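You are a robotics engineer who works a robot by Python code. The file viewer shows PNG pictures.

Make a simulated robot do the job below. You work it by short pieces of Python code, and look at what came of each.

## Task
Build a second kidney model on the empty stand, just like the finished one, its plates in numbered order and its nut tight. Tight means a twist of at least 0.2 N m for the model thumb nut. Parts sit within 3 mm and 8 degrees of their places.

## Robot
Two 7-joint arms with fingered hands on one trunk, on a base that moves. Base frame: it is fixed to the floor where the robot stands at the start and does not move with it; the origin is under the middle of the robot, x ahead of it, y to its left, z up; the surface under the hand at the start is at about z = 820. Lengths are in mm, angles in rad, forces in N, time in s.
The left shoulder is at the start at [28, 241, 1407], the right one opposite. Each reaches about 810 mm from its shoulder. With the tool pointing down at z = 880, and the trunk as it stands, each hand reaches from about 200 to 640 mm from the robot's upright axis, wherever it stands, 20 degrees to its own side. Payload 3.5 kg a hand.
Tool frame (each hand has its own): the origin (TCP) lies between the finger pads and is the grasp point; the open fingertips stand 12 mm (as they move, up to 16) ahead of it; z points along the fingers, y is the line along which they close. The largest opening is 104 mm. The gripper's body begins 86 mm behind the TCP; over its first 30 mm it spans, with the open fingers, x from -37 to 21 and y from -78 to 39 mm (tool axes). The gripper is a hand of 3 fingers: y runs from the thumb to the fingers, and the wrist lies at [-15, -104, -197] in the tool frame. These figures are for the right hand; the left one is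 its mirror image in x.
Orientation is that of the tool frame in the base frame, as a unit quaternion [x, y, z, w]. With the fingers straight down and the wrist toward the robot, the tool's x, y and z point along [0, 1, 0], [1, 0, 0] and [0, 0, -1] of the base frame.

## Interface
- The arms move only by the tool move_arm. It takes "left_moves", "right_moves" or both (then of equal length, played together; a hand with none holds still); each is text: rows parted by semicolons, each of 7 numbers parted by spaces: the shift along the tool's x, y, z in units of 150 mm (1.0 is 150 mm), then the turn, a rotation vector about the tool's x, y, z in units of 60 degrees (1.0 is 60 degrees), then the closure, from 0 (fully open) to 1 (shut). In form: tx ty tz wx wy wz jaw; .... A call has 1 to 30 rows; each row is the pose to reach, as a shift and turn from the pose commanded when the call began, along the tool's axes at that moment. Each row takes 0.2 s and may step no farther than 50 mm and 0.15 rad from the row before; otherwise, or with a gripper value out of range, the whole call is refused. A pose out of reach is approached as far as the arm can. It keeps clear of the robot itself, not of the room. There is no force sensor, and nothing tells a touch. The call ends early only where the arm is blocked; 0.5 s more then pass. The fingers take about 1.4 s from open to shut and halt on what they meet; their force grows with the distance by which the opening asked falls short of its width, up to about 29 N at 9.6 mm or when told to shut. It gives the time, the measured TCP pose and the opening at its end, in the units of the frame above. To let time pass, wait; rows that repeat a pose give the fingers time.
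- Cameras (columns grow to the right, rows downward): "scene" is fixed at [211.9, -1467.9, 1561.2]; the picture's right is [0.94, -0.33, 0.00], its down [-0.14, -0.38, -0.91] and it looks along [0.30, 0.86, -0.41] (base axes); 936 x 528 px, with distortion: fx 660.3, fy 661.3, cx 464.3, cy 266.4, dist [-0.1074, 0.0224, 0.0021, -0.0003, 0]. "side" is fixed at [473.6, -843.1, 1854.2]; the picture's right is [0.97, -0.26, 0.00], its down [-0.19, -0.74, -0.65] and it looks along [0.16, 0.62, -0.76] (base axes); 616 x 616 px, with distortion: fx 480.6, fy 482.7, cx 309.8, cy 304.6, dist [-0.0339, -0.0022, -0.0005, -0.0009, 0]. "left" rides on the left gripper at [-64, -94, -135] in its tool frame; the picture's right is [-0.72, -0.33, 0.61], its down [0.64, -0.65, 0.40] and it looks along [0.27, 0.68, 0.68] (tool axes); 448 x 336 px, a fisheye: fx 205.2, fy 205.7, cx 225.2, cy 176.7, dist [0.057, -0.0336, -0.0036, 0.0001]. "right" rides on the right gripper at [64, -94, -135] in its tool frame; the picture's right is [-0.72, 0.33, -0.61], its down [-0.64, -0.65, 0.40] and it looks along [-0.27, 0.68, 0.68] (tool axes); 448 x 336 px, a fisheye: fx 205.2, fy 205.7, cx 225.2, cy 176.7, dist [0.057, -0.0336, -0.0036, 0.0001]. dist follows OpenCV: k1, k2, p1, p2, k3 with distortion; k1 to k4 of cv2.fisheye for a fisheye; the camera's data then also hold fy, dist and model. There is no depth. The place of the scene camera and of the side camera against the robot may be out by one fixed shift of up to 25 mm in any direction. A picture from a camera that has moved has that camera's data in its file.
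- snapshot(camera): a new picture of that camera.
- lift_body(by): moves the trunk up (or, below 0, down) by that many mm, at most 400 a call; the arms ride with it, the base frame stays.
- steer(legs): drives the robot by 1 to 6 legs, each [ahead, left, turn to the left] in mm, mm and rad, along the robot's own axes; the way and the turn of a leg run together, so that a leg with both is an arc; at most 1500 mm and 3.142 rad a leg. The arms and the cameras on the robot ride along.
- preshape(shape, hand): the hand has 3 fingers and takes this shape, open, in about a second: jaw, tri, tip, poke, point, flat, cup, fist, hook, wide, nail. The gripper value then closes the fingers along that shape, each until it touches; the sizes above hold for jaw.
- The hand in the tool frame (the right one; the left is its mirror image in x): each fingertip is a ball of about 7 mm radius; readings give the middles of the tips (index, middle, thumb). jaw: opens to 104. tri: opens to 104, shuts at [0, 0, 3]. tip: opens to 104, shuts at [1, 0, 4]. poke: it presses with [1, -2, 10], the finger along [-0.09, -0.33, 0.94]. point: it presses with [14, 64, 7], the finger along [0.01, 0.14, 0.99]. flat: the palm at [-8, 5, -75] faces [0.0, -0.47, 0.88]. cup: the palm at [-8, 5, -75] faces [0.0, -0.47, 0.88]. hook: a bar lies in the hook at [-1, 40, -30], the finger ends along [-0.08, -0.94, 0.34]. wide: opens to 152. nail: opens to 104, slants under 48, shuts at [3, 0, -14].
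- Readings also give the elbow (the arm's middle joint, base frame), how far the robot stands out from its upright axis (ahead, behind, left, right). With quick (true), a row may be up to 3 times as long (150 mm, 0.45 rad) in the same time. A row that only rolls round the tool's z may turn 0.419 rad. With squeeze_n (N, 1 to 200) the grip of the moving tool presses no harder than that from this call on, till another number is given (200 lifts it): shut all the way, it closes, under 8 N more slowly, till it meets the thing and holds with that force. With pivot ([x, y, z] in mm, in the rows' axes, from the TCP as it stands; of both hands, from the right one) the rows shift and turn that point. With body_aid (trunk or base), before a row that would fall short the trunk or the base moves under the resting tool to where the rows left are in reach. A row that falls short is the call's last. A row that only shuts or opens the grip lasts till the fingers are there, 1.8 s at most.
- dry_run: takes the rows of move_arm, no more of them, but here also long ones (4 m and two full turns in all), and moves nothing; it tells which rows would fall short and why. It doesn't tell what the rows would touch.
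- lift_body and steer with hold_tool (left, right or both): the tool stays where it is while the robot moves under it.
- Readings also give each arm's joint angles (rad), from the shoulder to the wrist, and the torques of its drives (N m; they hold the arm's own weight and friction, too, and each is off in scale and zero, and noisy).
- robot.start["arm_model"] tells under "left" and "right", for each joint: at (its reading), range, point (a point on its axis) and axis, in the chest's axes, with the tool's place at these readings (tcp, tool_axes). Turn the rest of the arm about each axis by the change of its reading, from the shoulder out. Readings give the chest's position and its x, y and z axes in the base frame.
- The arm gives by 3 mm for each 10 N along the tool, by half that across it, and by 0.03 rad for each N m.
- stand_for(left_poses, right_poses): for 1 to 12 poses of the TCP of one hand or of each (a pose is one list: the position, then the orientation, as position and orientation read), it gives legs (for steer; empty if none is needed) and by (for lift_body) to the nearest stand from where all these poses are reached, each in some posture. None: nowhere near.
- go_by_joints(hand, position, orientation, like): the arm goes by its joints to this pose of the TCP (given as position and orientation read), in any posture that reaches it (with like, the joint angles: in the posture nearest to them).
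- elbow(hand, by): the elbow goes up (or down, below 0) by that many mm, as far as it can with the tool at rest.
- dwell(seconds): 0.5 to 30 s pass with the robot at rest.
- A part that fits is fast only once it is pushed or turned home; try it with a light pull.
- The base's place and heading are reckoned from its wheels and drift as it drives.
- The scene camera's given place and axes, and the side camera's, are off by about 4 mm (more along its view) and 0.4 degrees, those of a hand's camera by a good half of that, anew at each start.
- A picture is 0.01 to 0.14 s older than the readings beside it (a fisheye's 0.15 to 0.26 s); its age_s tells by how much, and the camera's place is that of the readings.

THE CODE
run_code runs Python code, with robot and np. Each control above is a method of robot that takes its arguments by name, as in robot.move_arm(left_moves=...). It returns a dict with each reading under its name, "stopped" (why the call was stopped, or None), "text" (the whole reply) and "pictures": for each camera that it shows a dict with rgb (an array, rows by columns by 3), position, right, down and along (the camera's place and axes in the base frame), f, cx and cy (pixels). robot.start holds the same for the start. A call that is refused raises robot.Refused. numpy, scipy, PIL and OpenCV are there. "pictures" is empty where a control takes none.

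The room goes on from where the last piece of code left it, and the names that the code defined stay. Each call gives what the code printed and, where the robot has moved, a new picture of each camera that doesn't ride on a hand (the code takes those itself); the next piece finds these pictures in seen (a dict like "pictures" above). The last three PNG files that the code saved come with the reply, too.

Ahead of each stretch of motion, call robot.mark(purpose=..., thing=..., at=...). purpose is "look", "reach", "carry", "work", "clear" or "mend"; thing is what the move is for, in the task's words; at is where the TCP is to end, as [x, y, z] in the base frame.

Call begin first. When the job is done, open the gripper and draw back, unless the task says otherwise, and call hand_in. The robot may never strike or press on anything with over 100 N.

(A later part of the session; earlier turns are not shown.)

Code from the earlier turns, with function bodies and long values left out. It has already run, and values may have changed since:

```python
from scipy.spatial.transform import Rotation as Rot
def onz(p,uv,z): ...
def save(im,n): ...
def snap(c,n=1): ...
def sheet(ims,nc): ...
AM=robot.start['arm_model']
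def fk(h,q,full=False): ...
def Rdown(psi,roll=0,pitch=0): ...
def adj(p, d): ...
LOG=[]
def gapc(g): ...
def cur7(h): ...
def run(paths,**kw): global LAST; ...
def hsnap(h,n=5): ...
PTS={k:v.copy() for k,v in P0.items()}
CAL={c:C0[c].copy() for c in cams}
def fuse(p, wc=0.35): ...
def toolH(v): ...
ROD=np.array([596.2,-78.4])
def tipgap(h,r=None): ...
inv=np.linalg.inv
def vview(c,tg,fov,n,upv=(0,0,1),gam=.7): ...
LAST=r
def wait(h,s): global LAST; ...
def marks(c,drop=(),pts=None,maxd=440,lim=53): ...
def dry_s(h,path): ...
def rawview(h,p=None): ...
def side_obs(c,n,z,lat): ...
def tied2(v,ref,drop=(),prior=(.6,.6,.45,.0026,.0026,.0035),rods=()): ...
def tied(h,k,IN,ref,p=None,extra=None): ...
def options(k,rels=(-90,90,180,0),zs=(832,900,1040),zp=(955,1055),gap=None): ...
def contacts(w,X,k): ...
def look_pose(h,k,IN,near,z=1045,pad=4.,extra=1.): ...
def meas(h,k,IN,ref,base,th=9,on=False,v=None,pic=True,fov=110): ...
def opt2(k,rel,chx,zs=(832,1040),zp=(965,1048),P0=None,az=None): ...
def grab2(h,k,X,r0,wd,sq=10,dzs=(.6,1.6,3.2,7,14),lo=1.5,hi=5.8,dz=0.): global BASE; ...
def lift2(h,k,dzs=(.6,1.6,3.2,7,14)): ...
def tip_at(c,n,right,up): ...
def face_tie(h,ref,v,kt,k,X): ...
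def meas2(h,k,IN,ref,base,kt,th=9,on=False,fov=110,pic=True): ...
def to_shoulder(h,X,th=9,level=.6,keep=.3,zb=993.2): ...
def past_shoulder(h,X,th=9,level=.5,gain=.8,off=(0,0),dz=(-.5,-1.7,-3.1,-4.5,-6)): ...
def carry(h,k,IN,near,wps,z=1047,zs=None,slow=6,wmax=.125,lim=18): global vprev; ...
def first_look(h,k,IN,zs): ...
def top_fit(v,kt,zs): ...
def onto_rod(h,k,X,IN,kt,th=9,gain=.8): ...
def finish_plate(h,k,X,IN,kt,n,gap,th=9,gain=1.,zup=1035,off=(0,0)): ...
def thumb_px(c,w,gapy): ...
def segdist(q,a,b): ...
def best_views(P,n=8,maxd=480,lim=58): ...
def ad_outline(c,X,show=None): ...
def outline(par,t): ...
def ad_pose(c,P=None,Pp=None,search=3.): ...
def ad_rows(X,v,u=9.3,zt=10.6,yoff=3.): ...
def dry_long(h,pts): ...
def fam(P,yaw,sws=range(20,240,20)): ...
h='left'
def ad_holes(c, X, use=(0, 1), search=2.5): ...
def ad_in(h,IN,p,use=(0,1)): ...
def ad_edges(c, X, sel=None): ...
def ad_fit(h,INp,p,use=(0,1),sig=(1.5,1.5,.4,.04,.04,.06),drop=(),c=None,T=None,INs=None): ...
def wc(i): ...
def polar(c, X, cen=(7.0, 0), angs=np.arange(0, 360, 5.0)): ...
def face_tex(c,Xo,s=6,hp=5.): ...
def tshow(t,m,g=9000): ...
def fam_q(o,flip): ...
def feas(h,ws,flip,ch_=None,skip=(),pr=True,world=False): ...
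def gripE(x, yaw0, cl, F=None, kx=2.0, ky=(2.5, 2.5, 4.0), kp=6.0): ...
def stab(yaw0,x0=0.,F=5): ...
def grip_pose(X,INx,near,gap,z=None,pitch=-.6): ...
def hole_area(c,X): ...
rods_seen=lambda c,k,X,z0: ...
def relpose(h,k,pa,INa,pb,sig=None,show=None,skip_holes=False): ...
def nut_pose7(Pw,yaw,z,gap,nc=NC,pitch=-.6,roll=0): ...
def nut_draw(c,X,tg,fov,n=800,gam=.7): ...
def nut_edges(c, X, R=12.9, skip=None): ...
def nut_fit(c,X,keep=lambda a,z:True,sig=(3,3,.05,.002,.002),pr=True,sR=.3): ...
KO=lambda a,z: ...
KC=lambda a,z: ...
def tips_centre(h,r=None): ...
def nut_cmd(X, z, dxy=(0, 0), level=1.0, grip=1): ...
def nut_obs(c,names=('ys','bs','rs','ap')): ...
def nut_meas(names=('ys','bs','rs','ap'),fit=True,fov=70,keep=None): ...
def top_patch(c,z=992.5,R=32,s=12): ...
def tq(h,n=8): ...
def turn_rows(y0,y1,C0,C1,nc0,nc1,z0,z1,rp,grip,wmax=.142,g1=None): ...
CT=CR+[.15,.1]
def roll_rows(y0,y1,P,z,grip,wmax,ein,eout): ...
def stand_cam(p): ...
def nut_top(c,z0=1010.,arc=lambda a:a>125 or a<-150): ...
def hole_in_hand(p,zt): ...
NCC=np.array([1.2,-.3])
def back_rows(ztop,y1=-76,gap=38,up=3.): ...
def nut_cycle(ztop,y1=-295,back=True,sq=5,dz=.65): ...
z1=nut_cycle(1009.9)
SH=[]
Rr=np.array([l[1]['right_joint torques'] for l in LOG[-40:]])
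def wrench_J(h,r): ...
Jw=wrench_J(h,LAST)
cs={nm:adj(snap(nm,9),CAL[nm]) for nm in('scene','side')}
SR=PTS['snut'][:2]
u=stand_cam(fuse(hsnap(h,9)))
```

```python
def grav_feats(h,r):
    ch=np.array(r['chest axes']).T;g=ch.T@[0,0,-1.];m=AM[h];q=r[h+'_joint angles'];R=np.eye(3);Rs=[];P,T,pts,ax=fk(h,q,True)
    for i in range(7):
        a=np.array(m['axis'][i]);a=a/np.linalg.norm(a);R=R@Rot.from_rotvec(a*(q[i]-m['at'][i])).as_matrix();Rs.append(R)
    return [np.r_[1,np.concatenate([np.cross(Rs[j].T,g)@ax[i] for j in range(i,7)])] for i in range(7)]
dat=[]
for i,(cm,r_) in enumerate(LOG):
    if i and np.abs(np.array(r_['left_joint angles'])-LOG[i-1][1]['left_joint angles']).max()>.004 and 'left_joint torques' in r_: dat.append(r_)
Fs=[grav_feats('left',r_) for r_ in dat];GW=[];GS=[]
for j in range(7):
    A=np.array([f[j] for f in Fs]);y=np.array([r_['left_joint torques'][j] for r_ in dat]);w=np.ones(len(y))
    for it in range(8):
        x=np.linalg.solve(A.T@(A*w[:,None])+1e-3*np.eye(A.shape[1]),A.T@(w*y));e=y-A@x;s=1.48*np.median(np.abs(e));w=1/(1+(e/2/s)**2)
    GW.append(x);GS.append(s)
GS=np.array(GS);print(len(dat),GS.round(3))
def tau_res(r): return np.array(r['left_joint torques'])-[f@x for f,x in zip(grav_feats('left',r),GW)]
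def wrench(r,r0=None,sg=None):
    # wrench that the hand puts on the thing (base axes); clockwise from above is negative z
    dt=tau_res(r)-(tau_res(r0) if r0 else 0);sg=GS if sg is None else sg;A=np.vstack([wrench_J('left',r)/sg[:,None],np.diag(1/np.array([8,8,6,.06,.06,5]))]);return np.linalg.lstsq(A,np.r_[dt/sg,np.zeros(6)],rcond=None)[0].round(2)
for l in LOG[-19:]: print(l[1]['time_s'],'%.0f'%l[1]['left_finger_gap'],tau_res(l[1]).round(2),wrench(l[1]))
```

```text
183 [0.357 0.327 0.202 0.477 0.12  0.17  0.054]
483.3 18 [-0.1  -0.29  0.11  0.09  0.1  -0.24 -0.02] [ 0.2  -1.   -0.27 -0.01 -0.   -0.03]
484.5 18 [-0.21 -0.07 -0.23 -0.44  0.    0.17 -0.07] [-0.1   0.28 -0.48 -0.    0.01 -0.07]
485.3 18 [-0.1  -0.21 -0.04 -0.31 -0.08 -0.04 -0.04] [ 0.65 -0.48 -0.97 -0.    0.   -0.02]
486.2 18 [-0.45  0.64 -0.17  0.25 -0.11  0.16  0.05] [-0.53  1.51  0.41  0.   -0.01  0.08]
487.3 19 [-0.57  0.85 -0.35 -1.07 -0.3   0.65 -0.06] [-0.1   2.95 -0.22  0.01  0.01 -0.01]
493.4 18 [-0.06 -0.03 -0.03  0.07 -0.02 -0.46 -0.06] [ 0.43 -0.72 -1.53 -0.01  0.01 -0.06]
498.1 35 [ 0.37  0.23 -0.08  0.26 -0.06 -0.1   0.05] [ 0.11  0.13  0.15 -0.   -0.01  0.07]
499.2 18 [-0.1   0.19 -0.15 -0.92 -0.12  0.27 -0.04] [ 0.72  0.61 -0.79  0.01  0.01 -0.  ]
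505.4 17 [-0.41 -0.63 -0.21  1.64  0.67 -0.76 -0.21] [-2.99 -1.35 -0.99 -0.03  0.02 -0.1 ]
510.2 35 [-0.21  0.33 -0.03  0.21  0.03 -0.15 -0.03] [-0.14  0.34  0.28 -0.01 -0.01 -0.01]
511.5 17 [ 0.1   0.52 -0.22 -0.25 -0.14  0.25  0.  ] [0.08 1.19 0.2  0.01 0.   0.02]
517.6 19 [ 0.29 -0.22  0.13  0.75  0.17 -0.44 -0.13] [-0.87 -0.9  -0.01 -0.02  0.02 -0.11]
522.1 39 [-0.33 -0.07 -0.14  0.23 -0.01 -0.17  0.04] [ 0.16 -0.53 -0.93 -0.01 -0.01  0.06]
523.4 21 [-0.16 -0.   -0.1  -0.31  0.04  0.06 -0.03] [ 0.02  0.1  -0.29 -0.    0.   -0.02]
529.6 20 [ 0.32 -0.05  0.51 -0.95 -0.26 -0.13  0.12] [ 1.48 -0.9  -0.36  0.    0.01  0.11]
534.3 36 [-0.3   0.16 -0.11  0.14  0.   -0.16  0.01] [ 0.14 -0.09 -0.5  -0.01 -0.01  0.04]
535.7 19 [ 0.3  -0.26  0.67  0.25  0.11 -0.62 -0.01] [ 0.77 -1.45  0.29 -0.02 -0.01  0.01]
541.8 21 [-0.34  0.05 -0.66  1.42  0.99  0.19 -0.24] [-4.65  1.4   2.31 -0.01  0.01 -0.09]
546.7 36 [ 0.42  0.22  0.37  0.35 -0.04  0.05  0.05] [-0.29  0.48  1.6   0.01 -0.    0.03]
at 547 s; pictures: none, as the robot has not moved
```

```python
rOpen=LAST;w0=cur7(h);a=w0.copy();a[6]=1;r=run({h:np.array([a])},squeeze_n=18);print('tips centre',tips_centre(h),wrench(LAST));vT0=stand_cam(fuse(hsnap(h)));SH=[vview(vT0['c'],np.r_[ROD,1003],50,600)]
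def tighten(dy,dz=0.,wmax=.12):
    w0=cur7(h);C0=w0[:2]+(Rdown(*w0[3:6])@[*NCC,0])[:2];rows=turn_rows(w0[3],w0[3]-dy,C0,CT,NCC,NCC,w0[2],w0[2]-dz,(0,0),1,wmax=wmax);d=dry_s(h,rows)
    if not d.startswith('every'): print(d);return
    r=run({h:rows});W=wrench(r);print('wrench',W,tau_res(r).round(2),tips_centre(h));ve=rawview(h);c=ve['c'];print('hole',hole_in_hand(ve['p'],1007.3),'sockets',{n:(onz(c,q,844.5)-PTS[n])[:2].round(1).tolist() for n,q in marks(c).items() if n in('ys','bs','rs')});SH.append(vview(c,np.r_[ROD,1003],50,600));return W
W=tighten(70,.15);save(sheet(SH,3),'a.png')
```

```text
t548.3 left pos [ 589.2  -71.6 1005.7] err [ 0.4 -1.3 -0.8] rot err [ 0.01 -0.11 -0.11] gap 18.2 swivel 106 q [1.06, 1.36, -1.6, 1.85, -1.6, 0.45, 2.76] tips [[-6.1, 15.4, 3.1], [10.8, 13.8, 3.8], [-1.3, -17.3, 3.3]]
tips centre (array([ 0.9, -0.3]), np.float64(17.2)) [ 2.67 -1.16 -1.82  0.    0.    0.12]
dv [-0.02 -0.11  0.08] [0.03 0.04 0.06] 7 3 rms 0.29
t551.3 left pos [ 588.3  -68.8 1004.9] err [-0.6  0.1 -1.5] rot err [-0.05 -0.1  -0.21] gap 17.4 swivel 98 q [1.16, 1.02, -1.53, 1.31, -1.04, 1.32, 1.26] tips [[-7.4, 14.1, 2.9], [11.2, 14.5, 4.0], [-0.3, -18.1, 3.0]]
wrench [ 0.83 -2.89  0.34 -0.03 -0.01 -0.07] [ 0.82 -0.7   1.    1.5   0.4  -0.71 -0.18] (array([ 2.2, -0.7]), np.float64(17.6))
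hole (array([ 2.53,  0.68, -1.37]), array([-0.44, -1.42])) sockets {'ys': [-0.5, -0.6], 'bs': [-0.7, -0.7], 'rs': [-0.9, -0.9]}
at 551 s; pictures: scene, side, a.png
```

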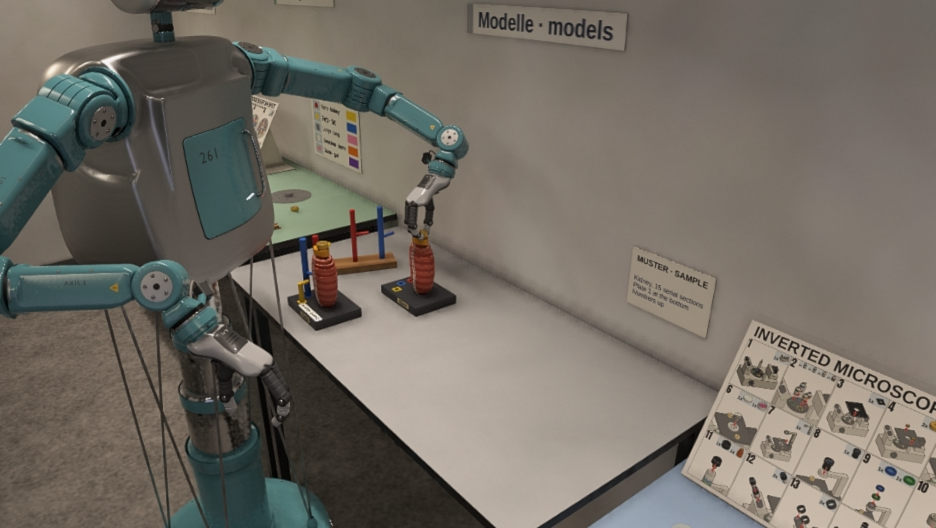

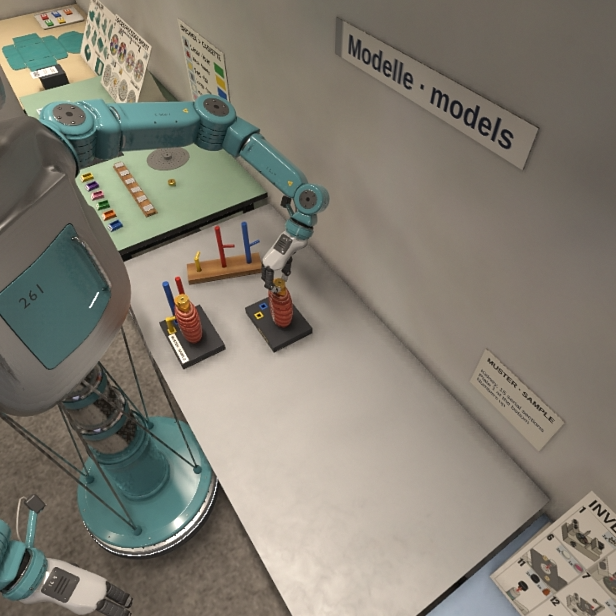

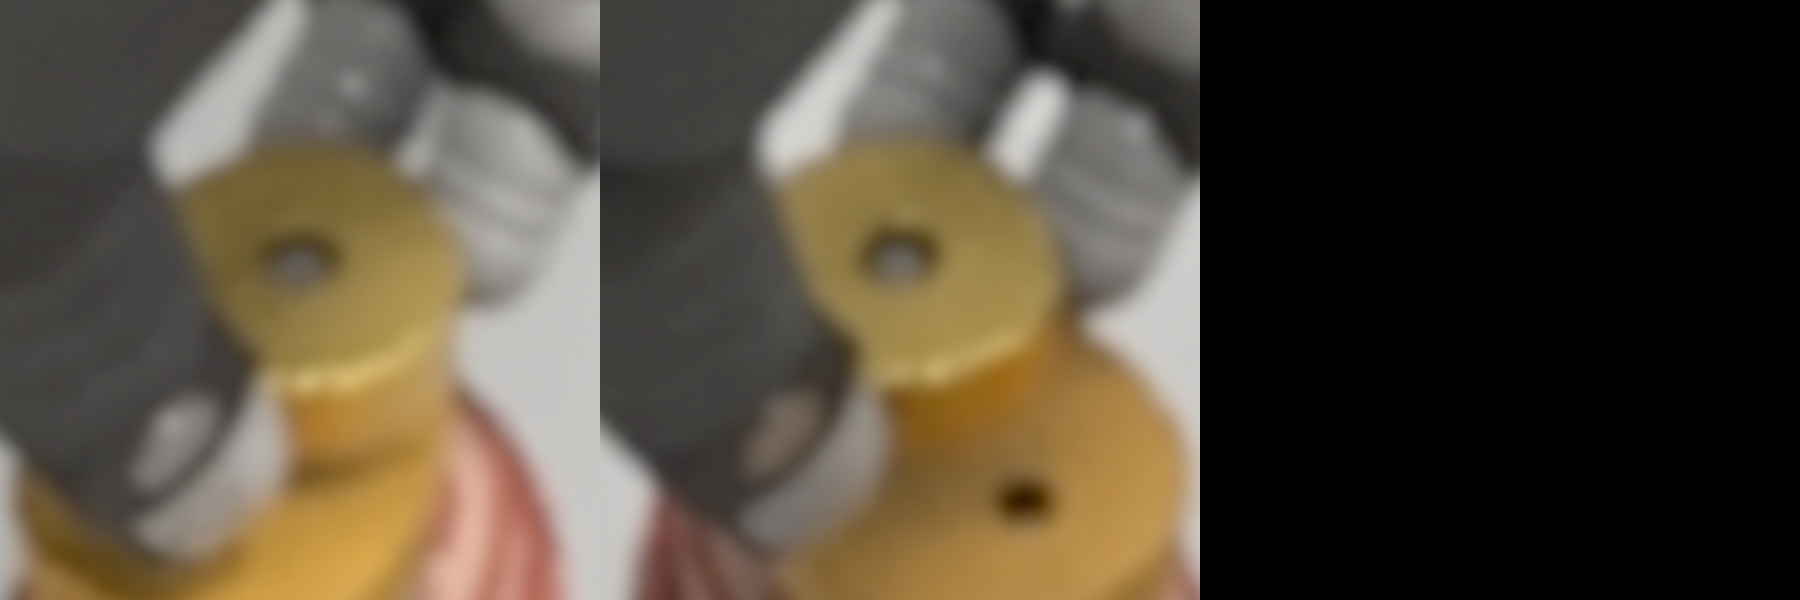

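```python
W=tighten(75,.1)
if W is not None and W[5]>-.22: W=tighten(74,.1)
save(sheet(SH,4)[:,:2000] if len(SH)<4 else sheet(SH,2),'a.png')
```

```text
t554.2 left pos [ 592.   -68.  1005.8] err [ 1.6  0.6 -0.5] rot err [-0.1  -0.05  0.13] gap 15.9 swivel 98 q [1.28, 0.74, -1.69, 1.23, -1.45, 1.79, 0.38] tips [[-6.0, 13.4, 4.6], [11.2, 14.5, 4.0], [-2.0, -17.9, 2.6]]
wrench [-1.13 -2.3   0.71 -0.   -0.01 -0.1 ] [ 0.7  -1.19  0.48  1.3   0.46 -0.32 -0.16] (array([ 3.6, -1.3]), np.float64(17.5))
hole (array([ 2.49,  0.03, -1.62]), array([-0.61, -0.37])) sockets {'bs': [2.1, 1.1], 'rs': [2.2, -0.1]}
t557.2 left pos [ 592.7  -71.2 1005.9] err [ 1.6 -1.2 -0.2] rot err [ 0.26 -0.41 -0.29] gap 16.0 swivel 106 q [1.42, 0.79, -1.97, 1.78, -2.05, 1.7, -0.32] tips [[-6.0, 13.4, 4.6], [10.8, 15.3, 5.1], [0.0, -18.5, 3.1]]
wrench [-2.67 -0.29  1.   -0.02  0.01 -0.1 ] [-0.05 -0.16 -0.03  1.39  0.52 -0.26 -0.18] (array([ 4.2, -1.2]), np.float64(17.8))
hole (array([ 3.12,  0.41, -1.3 ]), array([-0.19,  0.67])) sockets {}
at 557 s; pictures: scene, side, a.png
```

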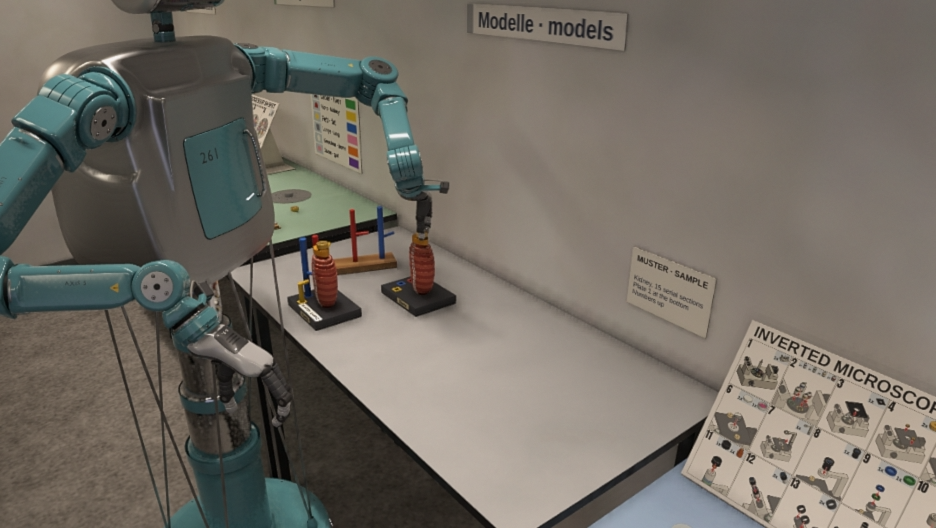

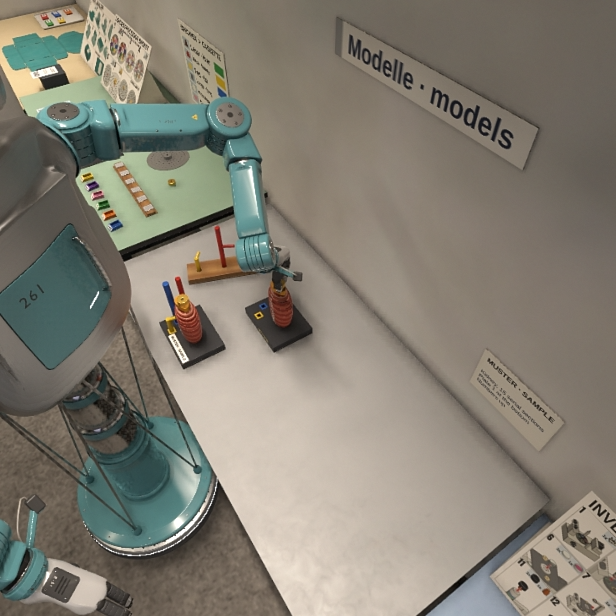

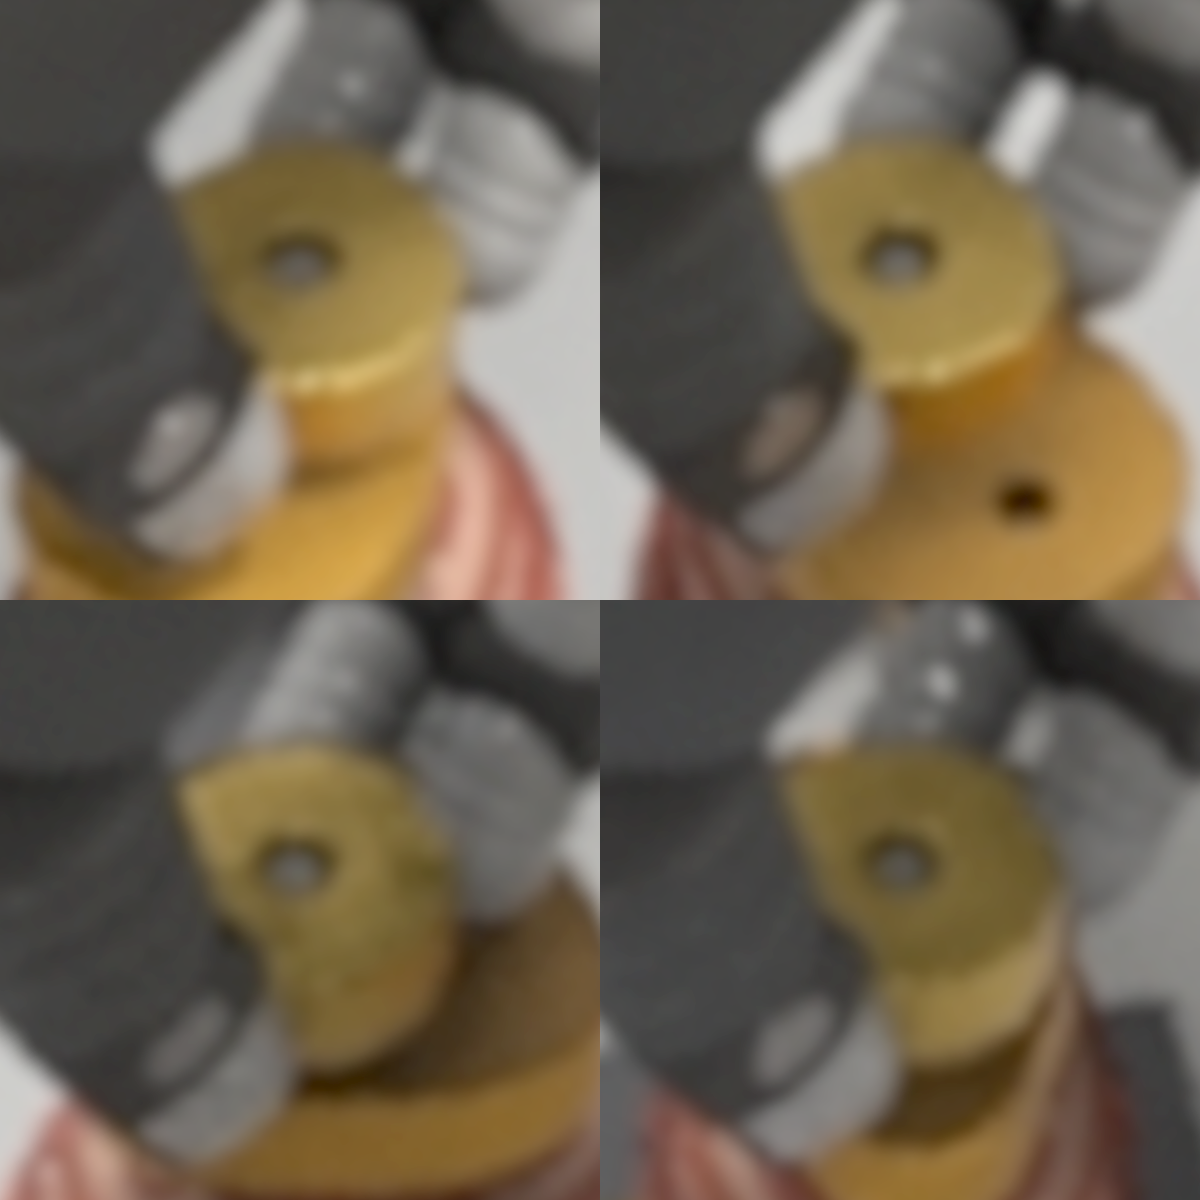

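```python
NCC=np.array([1.0,-.3]);rows=back_rows(1007.4);d=dry_s(h,rows);print(d)
if d.startswith('every'):
    r=run({h:rows});u=stand_cam(fuse(hsnap(h,9)));z4=nut_top(u['c'],1007.5);print('in hand',(inv(toolH(u))@[*ROD,z4,1])[:3].round(2),wrench(r))
    save(sheet([vview(wc(2),np.r_[SR,1000],50,600),vview(u['c'],np.r_[ROD,1000],50,600)],2),'a.png')
```

```text
every row is in reach
t562.0 left pos [ 588.1  -70.4 1006.8] err [-0.8 -0.1  0.6] rot err [ 0.14 -0.21 -0.22] gap 36.3 swivel 106 q [1.08, 1.36, -1.61, 1.85, -1.6, 0.45, 2.76] tips [[-6.5, 26.1, 3.8], [11.1, 26.2, 4.2], [0.3, -27.2, 3.8]]
dv [-0.05 -0.4   0.06] [-0.04  0.11  0.05] 7 3 rms 0.35
nut top 1007.98 (sideways -0.08)
in hand [ 1.65 -0.51 -1.25] [-0.27  0.56  0.95 -0.   -0.01  0.02]
at 562 s; pictures: scene, side, a.png
```

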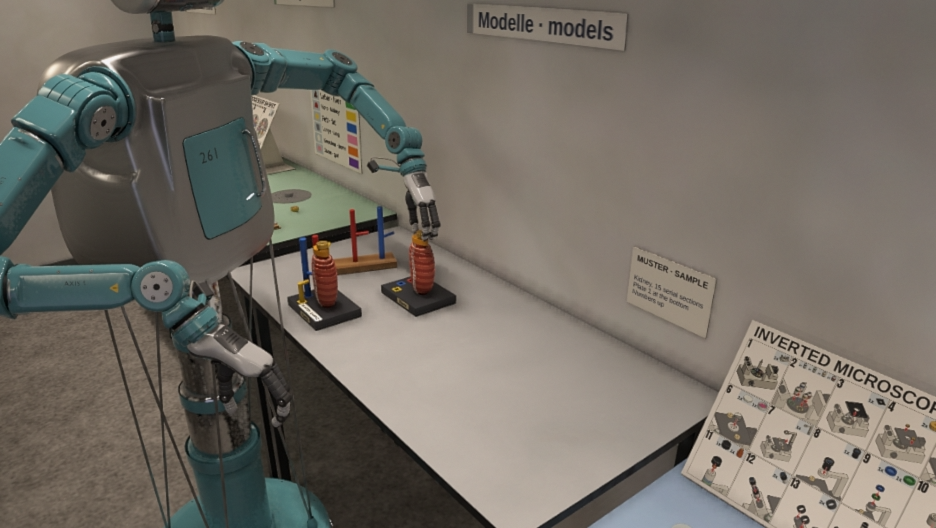

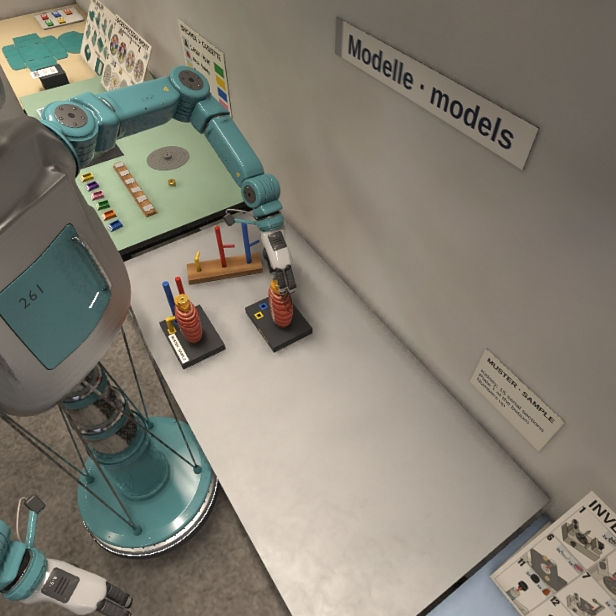

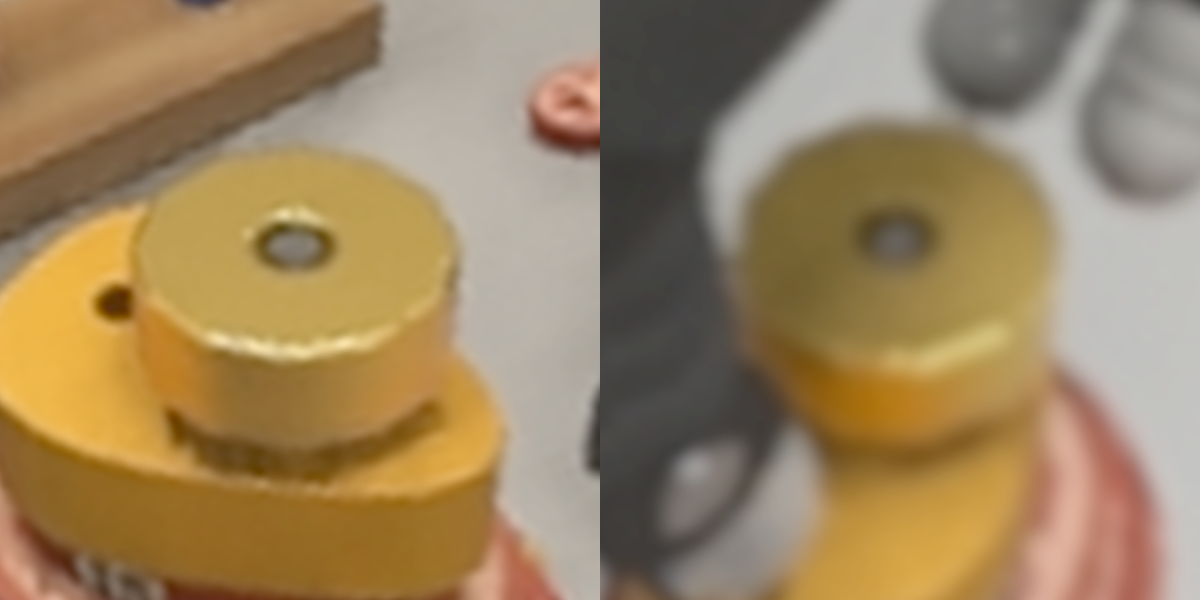

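```python
w0=cur7(h);a=w0.copy();a[6]=1;r=run({h:np.array([a])},squeeze_n=18);print('tips centre',tips_centre(h),wrench(LAST));ve=rawview(h);SH=[vview(ve['c'],np.r_[ROD,1003],50,600)]
for dy in(73,73,73):
    W=tighten(dy,.03)
    if W is None or W[5]<-.2 or np.hypot(*W[:2])>6: break
save(sheet(SH,2),'a.png')
```

```text
t563.3 left pos [ 587.7  -70.2 1006.8] err [-1.2  0.1  0.6] rot err [ 0.13 -0.1  -0.33] gap 18.3 swivel 106 q [1.08, 1.36, -1.62, 1.85, -1.6, 0.45, 2.76] tips [[-5.3, 15.8, 4.1], [10.7, 15.6, 4.5], [-0.7, -19.4, 3.0]]
tips centre (array([ 2.5, -1.1]), np.float64(18.6)) [ 1.5  -0.75 -0.83 -0.01 -0.01  0.04]
t566.2 left pos [ 588.1  -68.4 1006.5] err [-1.   0.6  0.3] rot err [-0.2   0.11  0.02] gap 17.0 swivel 97 q [1.14, 1.0, -1.5, 1.28, -1.06, 1.36, 1.22] tips [[-6.9, 13.8, 4.1], [10.7, 15.6, 4.5], [-1.5, -18.4, 2.4]]
wrench [ 1.34 -3.71 -0.41 -0.04 -0.   -0.01] [ 1.16 -0.99  0.94  0.76  0.53 -0.99 -0.2 ] (array([ 3.5, -1. ]), np.float64(18.1))
hole (array([ 2.16, -0.3 , -1.  ]), array([ 0.07, -0.18])) sockets {'ys': [0.5, 1.5], 'bs': [1.1, 0.8], 'rs': [1.4, -0.1]}
t569.0 left pos [ 590.1  -66.7 1005.3] err [-0.2  2.1 -0.8] rot err [-0.35  0.22 -0.1 ] gap 18.1 swivel 99 q [1.29, 0.74, -1.71, 1.23, -1.44, 1.78, 0.36] tips [[-6.9, 13.8, 4.1], [9.7, 15.3, 2.8], [0.1, -18.0, 3.0]]
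wrench [-5.19 -1.33  2.82 -0.   -0.   -0.15] [ 0.06 -1.44  0.13  1.95  1.2   0.41 -0.22] (array([ 2.8, -0.7]), np.float64(17.5))
hole (array([ 2.32, -0.62, -1.49]), array([-0.28,  0.04])) sockets {'bs': [0.3, 0.8], 'rs': [0.8, -0.1]}
t572.0 left pos [ 591.3  -70.1 1006.4] err [ 0.4 -0.2  0.3] rot err [0.25 0.06 0.18] gap 17.1 swivel 106 q [1.43, 0.79, -1.98, 1.77, -2.03, 1.7, -0.32] tips [[-5.3, 14.3, 3.5], [11.1, 14.8, 4.4], [-0.9, -18.7, 3.8]]
wrench [-4.53  0.11  1.61 -0.02  0.02 -0.1 ] [-0.54 -0.29 -0.21  1.76  0.92 -0.13 -0.25] (array([ 3.4, -1.3]), np.float64(17.9))
hole (array([ 2.5 , -0.37, -0.89]), array([-0.9 ,  0.23])) sockets {}
at 572 s; pictures: scene, side, a.png
```

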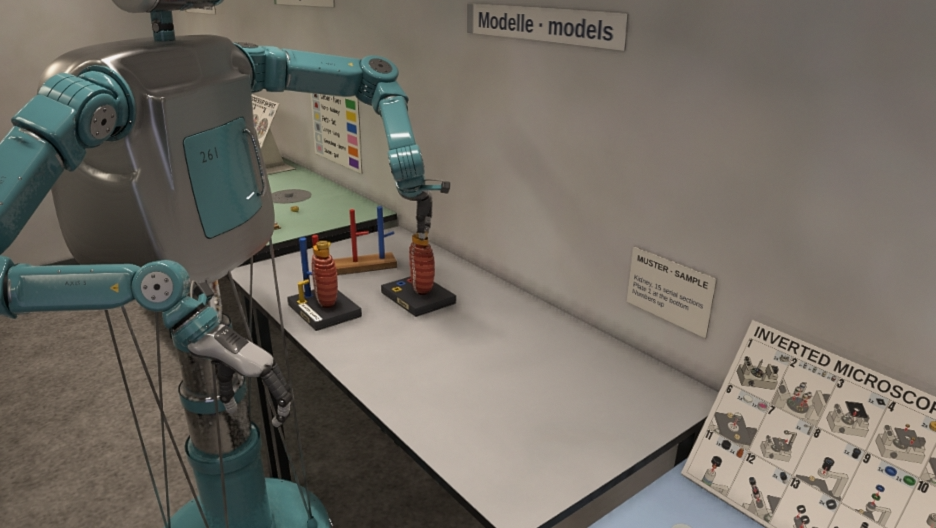

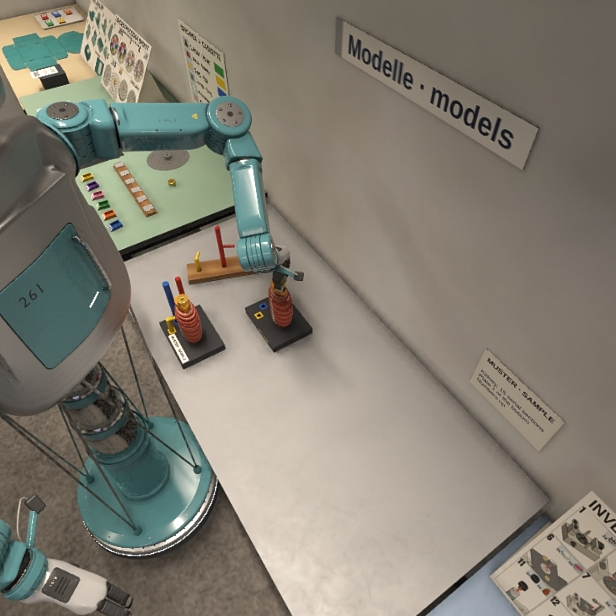

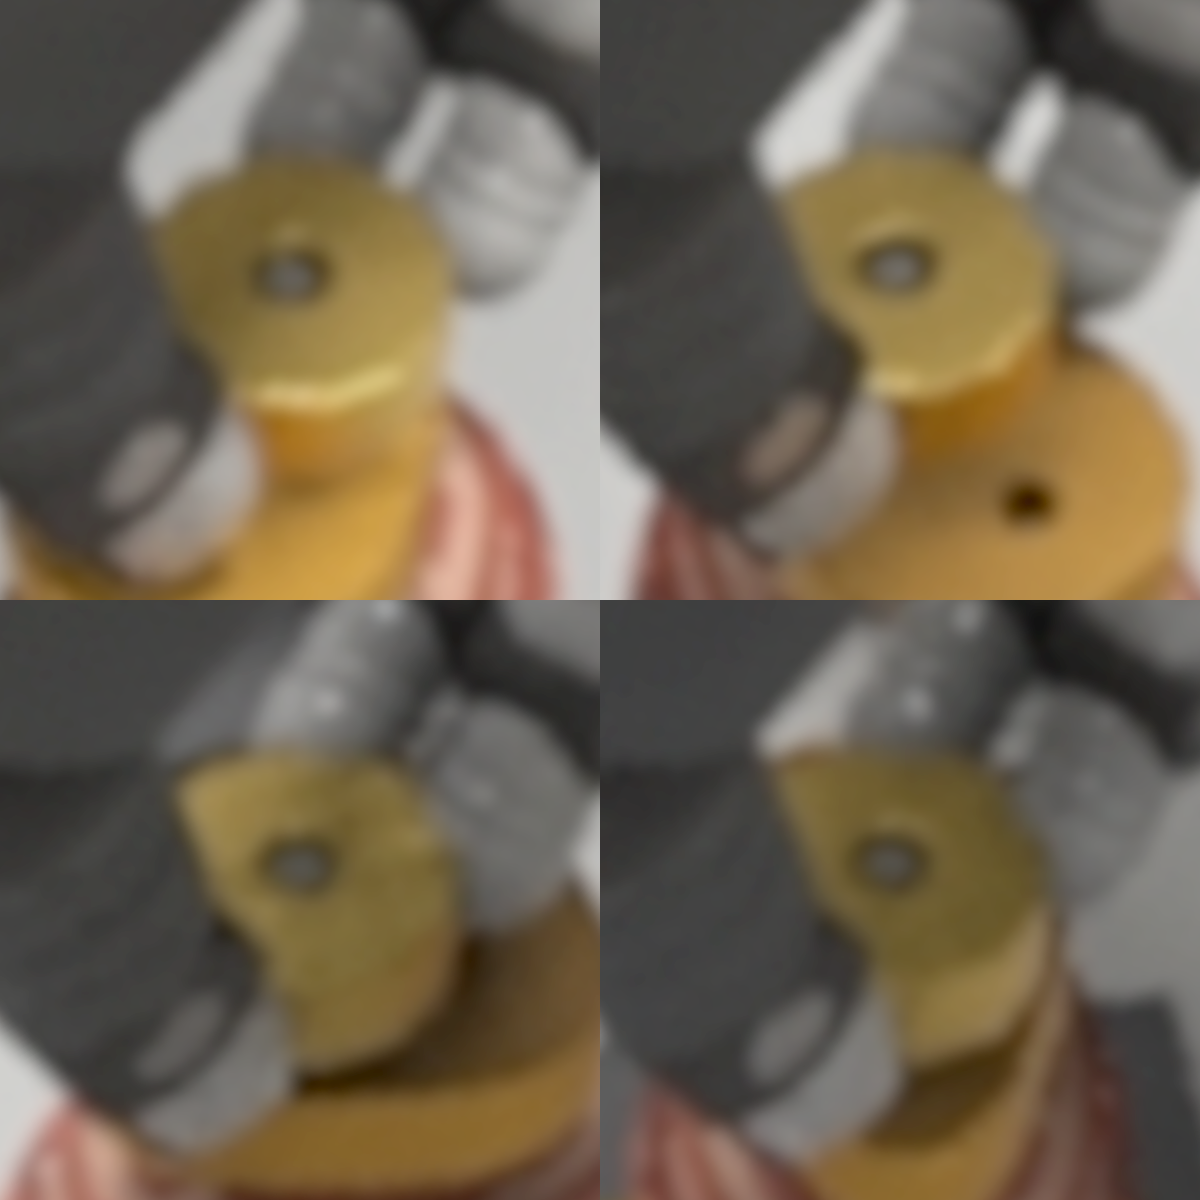

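```python
NCC=np.array([.3,-.3]);rows=back_rows(1007.4);d=dry_s(h,rows);print(d)
if d.startswith('every'):
    r=run({h:rows});u=stand_cam(fuse(hsnap(h,9)));z5=nut_top(u['c'],1007.3);print('in hand',(inv(toolH(u))@[*ROD,z5,1])[:3].round(2),wrench(r))
    save(sheet([vview(wc(2),np.r_[SR,1000],50,600),vview(u['c'],np.r_[ROD,1000],50,600)],2),'a.png')
```

```text
every row is in reach
t576.6 left pos [ 590.   -70.3 1005.5] err [ 0.4 -0.2 -0.7] rot err [ 0.13 -0.1   0.02] gap 38.1 swivel 106 q [1.1, 1.35, -1.64, 1.84, -1.6, 0.44, 2.76] tips [[-5.9, 26.9, 4.6], [11.1, 25.7, 4.2], [-0.1, -27.1, 3.7]]
dv [0.79 0.38 0.17] [ 0.2  -0.01 -0.15] 7 3 rms 0.27
nut top 1006.90 (sideways -0.14)
in hand [-0.34 -0.14 -1.09] [ 0.38 -0.81 -0.99 -0.01 -0.01  0.06]
at 577 s; pictures: scene, side, a.png
```

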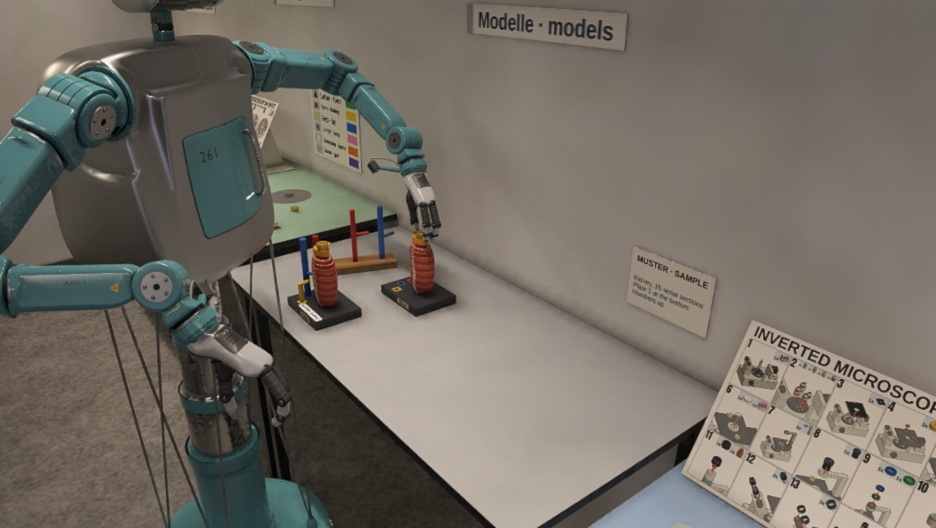

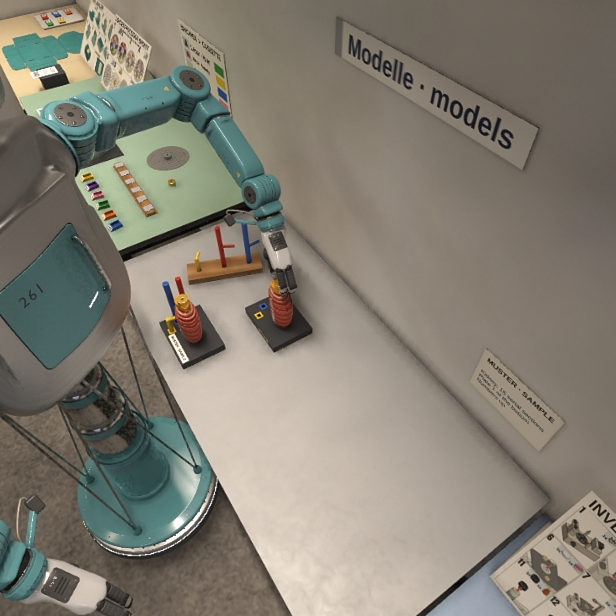

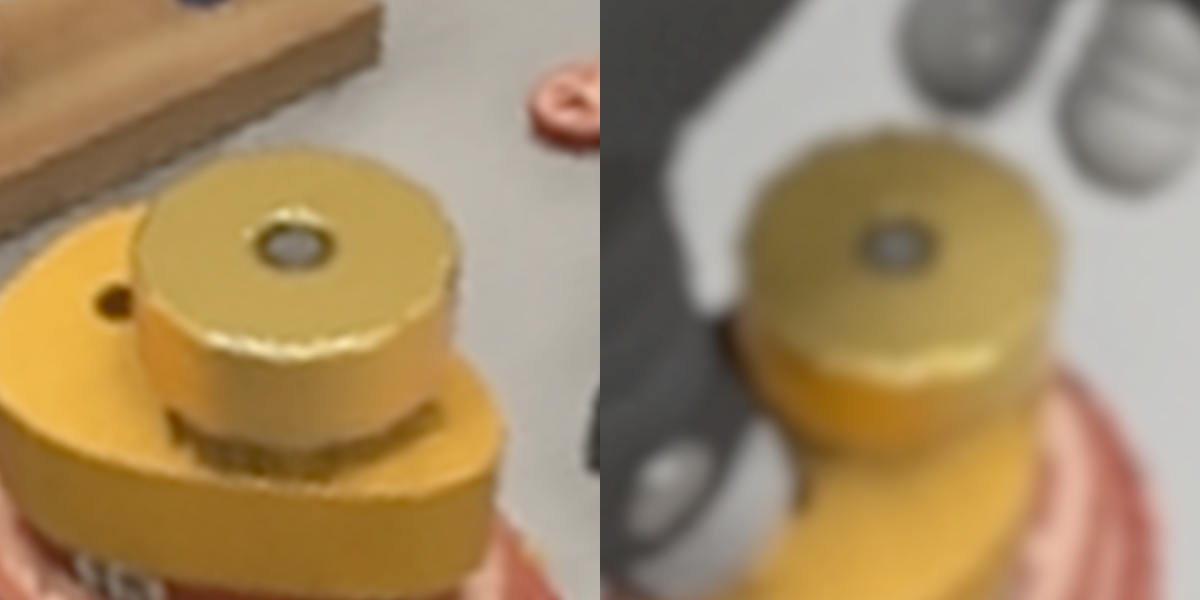

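```python
w0=cur7(h);a=w0.copy();a[6]=1;r=run({h:np.array([a])},squeeze_n=18);print('tips centre',tips_centre(h),wrench(LAST));ve=rawview(h);SH=[vview(ve['c'],np.r_[ROD,1003],50,600)]
for dy in(73,73,73):
    W=tighten(dy,0.)
    if W is None or W[5]<-.2 or np.hypot(*W[:2])>6: break
save(sheet(SH,2),'a.png')
```

```text
t577.9 left pos [ 590.   -70.4 1005.4] err [ 0.4 -0.3 -0.8] rot err [ 0.13 -0.1   0.01] gap 17.3 swivel 106 q [1.1, 1.35, -1.64, 1.84, -1.59, 0.45, 2.76] tips [[-6.1, 15.2, 4.2], [10.9, 13.7, 3.6], [-0.1, -19.0, 2.9]]
tips centre (array([ 1. , -1.2]), np.float64(17.9)) [ 0.04  0.3  -0.17 -0.02 -0.   -0.  ]
t580.9 left pos [ 590.   -70.3 1005. ] err [ 0.6 -0.7 -1.2] rot err [-0.26  0.01  0.08] gap 14.3 swivel 98 q [1.16, 1.0, -1.54, 1.28, -1.05, 1.35, 1.21] tips [[-7.3, 14.5, 3.0], [11.8, 11.0, 3.8], [-3.4, -17.1, 2.8]]
wrench [-1.01  1.92  1.41  0.02  0.   -0.33] [-0.38  0.21 -0.27 -0.03 -0.24  0.82 -0.15] (array([-0.2, -0.7]), np.float64(16.7))
hole (array([-0.64, -0.54, -1.81]), array([-0.01,  0.96])) sockets {'ys': [-0.0, 0.6], 'bs': [-0.0, 0.3], 'rs': [0.2, -0.2]}
at 581 s; pictures: scene, side, a.png
```

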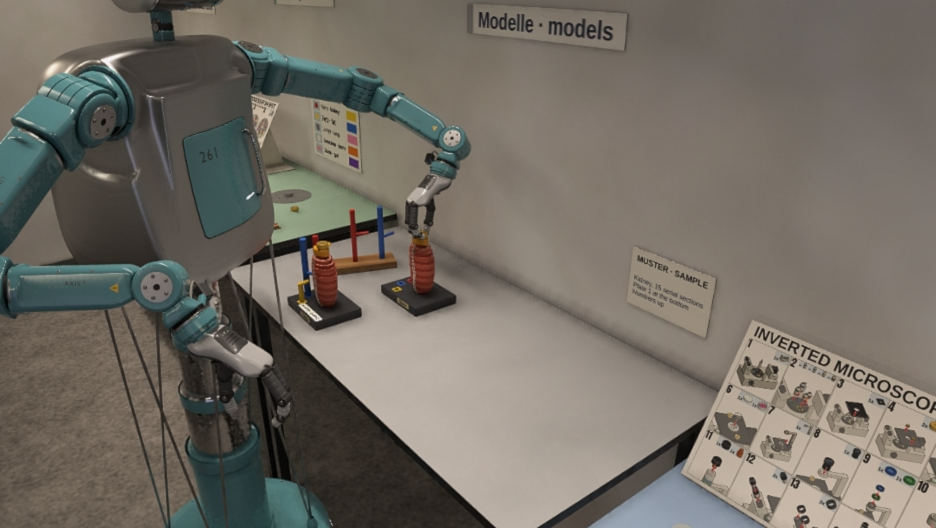

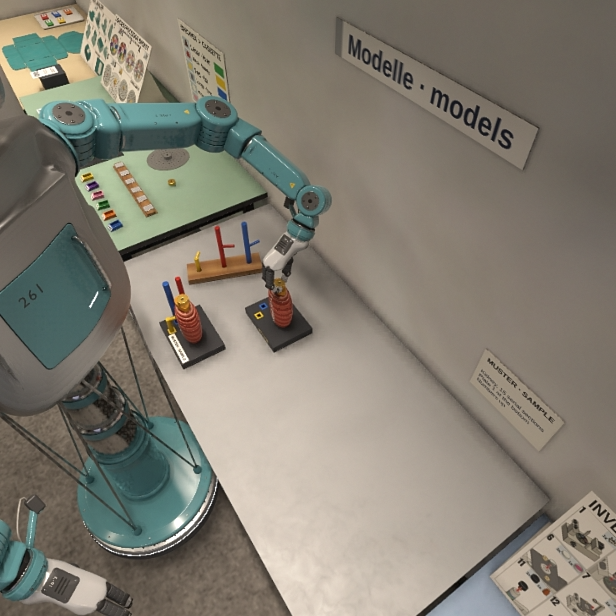

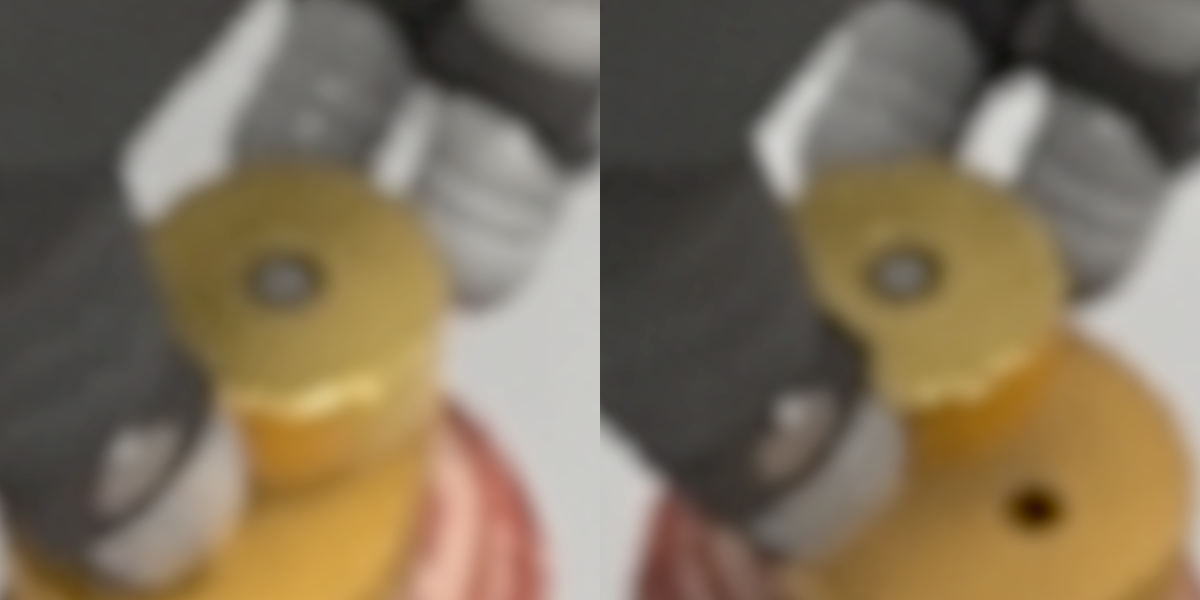

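```python
rT1=LAST;w0=cur7(h);C0=w0[:2]+(Rdown(*w0[3:6])@[*NCC,0])[:2];rows=turn_rows(w0[3],w0[3]-20,C0,CT,NCC,NCC,w0[2],w0[2]+.2,(0,0),1,wmax=.08);print(len(rows),dry_s(h,rows))
r=run({h:rows},squeeze_n=24);rT2=LAST;print('wrench',wrench(r),tau_res(r).round(2),tips_centre(h));ve=rawview(h);c=ve['c'];print('sockets',{n:(onz(c,q,844.5)-PTS[n])[:2].round(1).tolist() for n,q in marks(c).items() if n in('ys','bs','rs')});SH.append(vview(c,np.r_[ROD,1003],50,600));save(sheet(SH,3),'a.png')
```

```text
7 every row is in reach
t583.0 left pos [ 589.8  -70.  1005.6] err [ 0.3 -0.5 -0.8] rot err [-0.23 -0.1   0.2 ] gap 13.1 swivel 97 q [1.2, 0.9, -1.56, 1.19, -1.13, 1.53, 0.97] tips [[-4.8, 14.9, 4.0], [11.9, 12.0, 4.0], [-2.7, -17.2, 3.8]]
wrench [ 0.32  0.53  3.56 -0.02  0.   -0.31] [ 1.04  0.42  0.77  0.49  0.09  0.39 -0.23] (array([ 1.1, -0.8]), np.float64(16.8))
sockets {'ys': [-0.3, 0.2], 'bs': [-0.3, 0.2], 'rs': [-0.3, 0.0]}
at 583 s; pictures: scene, side, a.png
```

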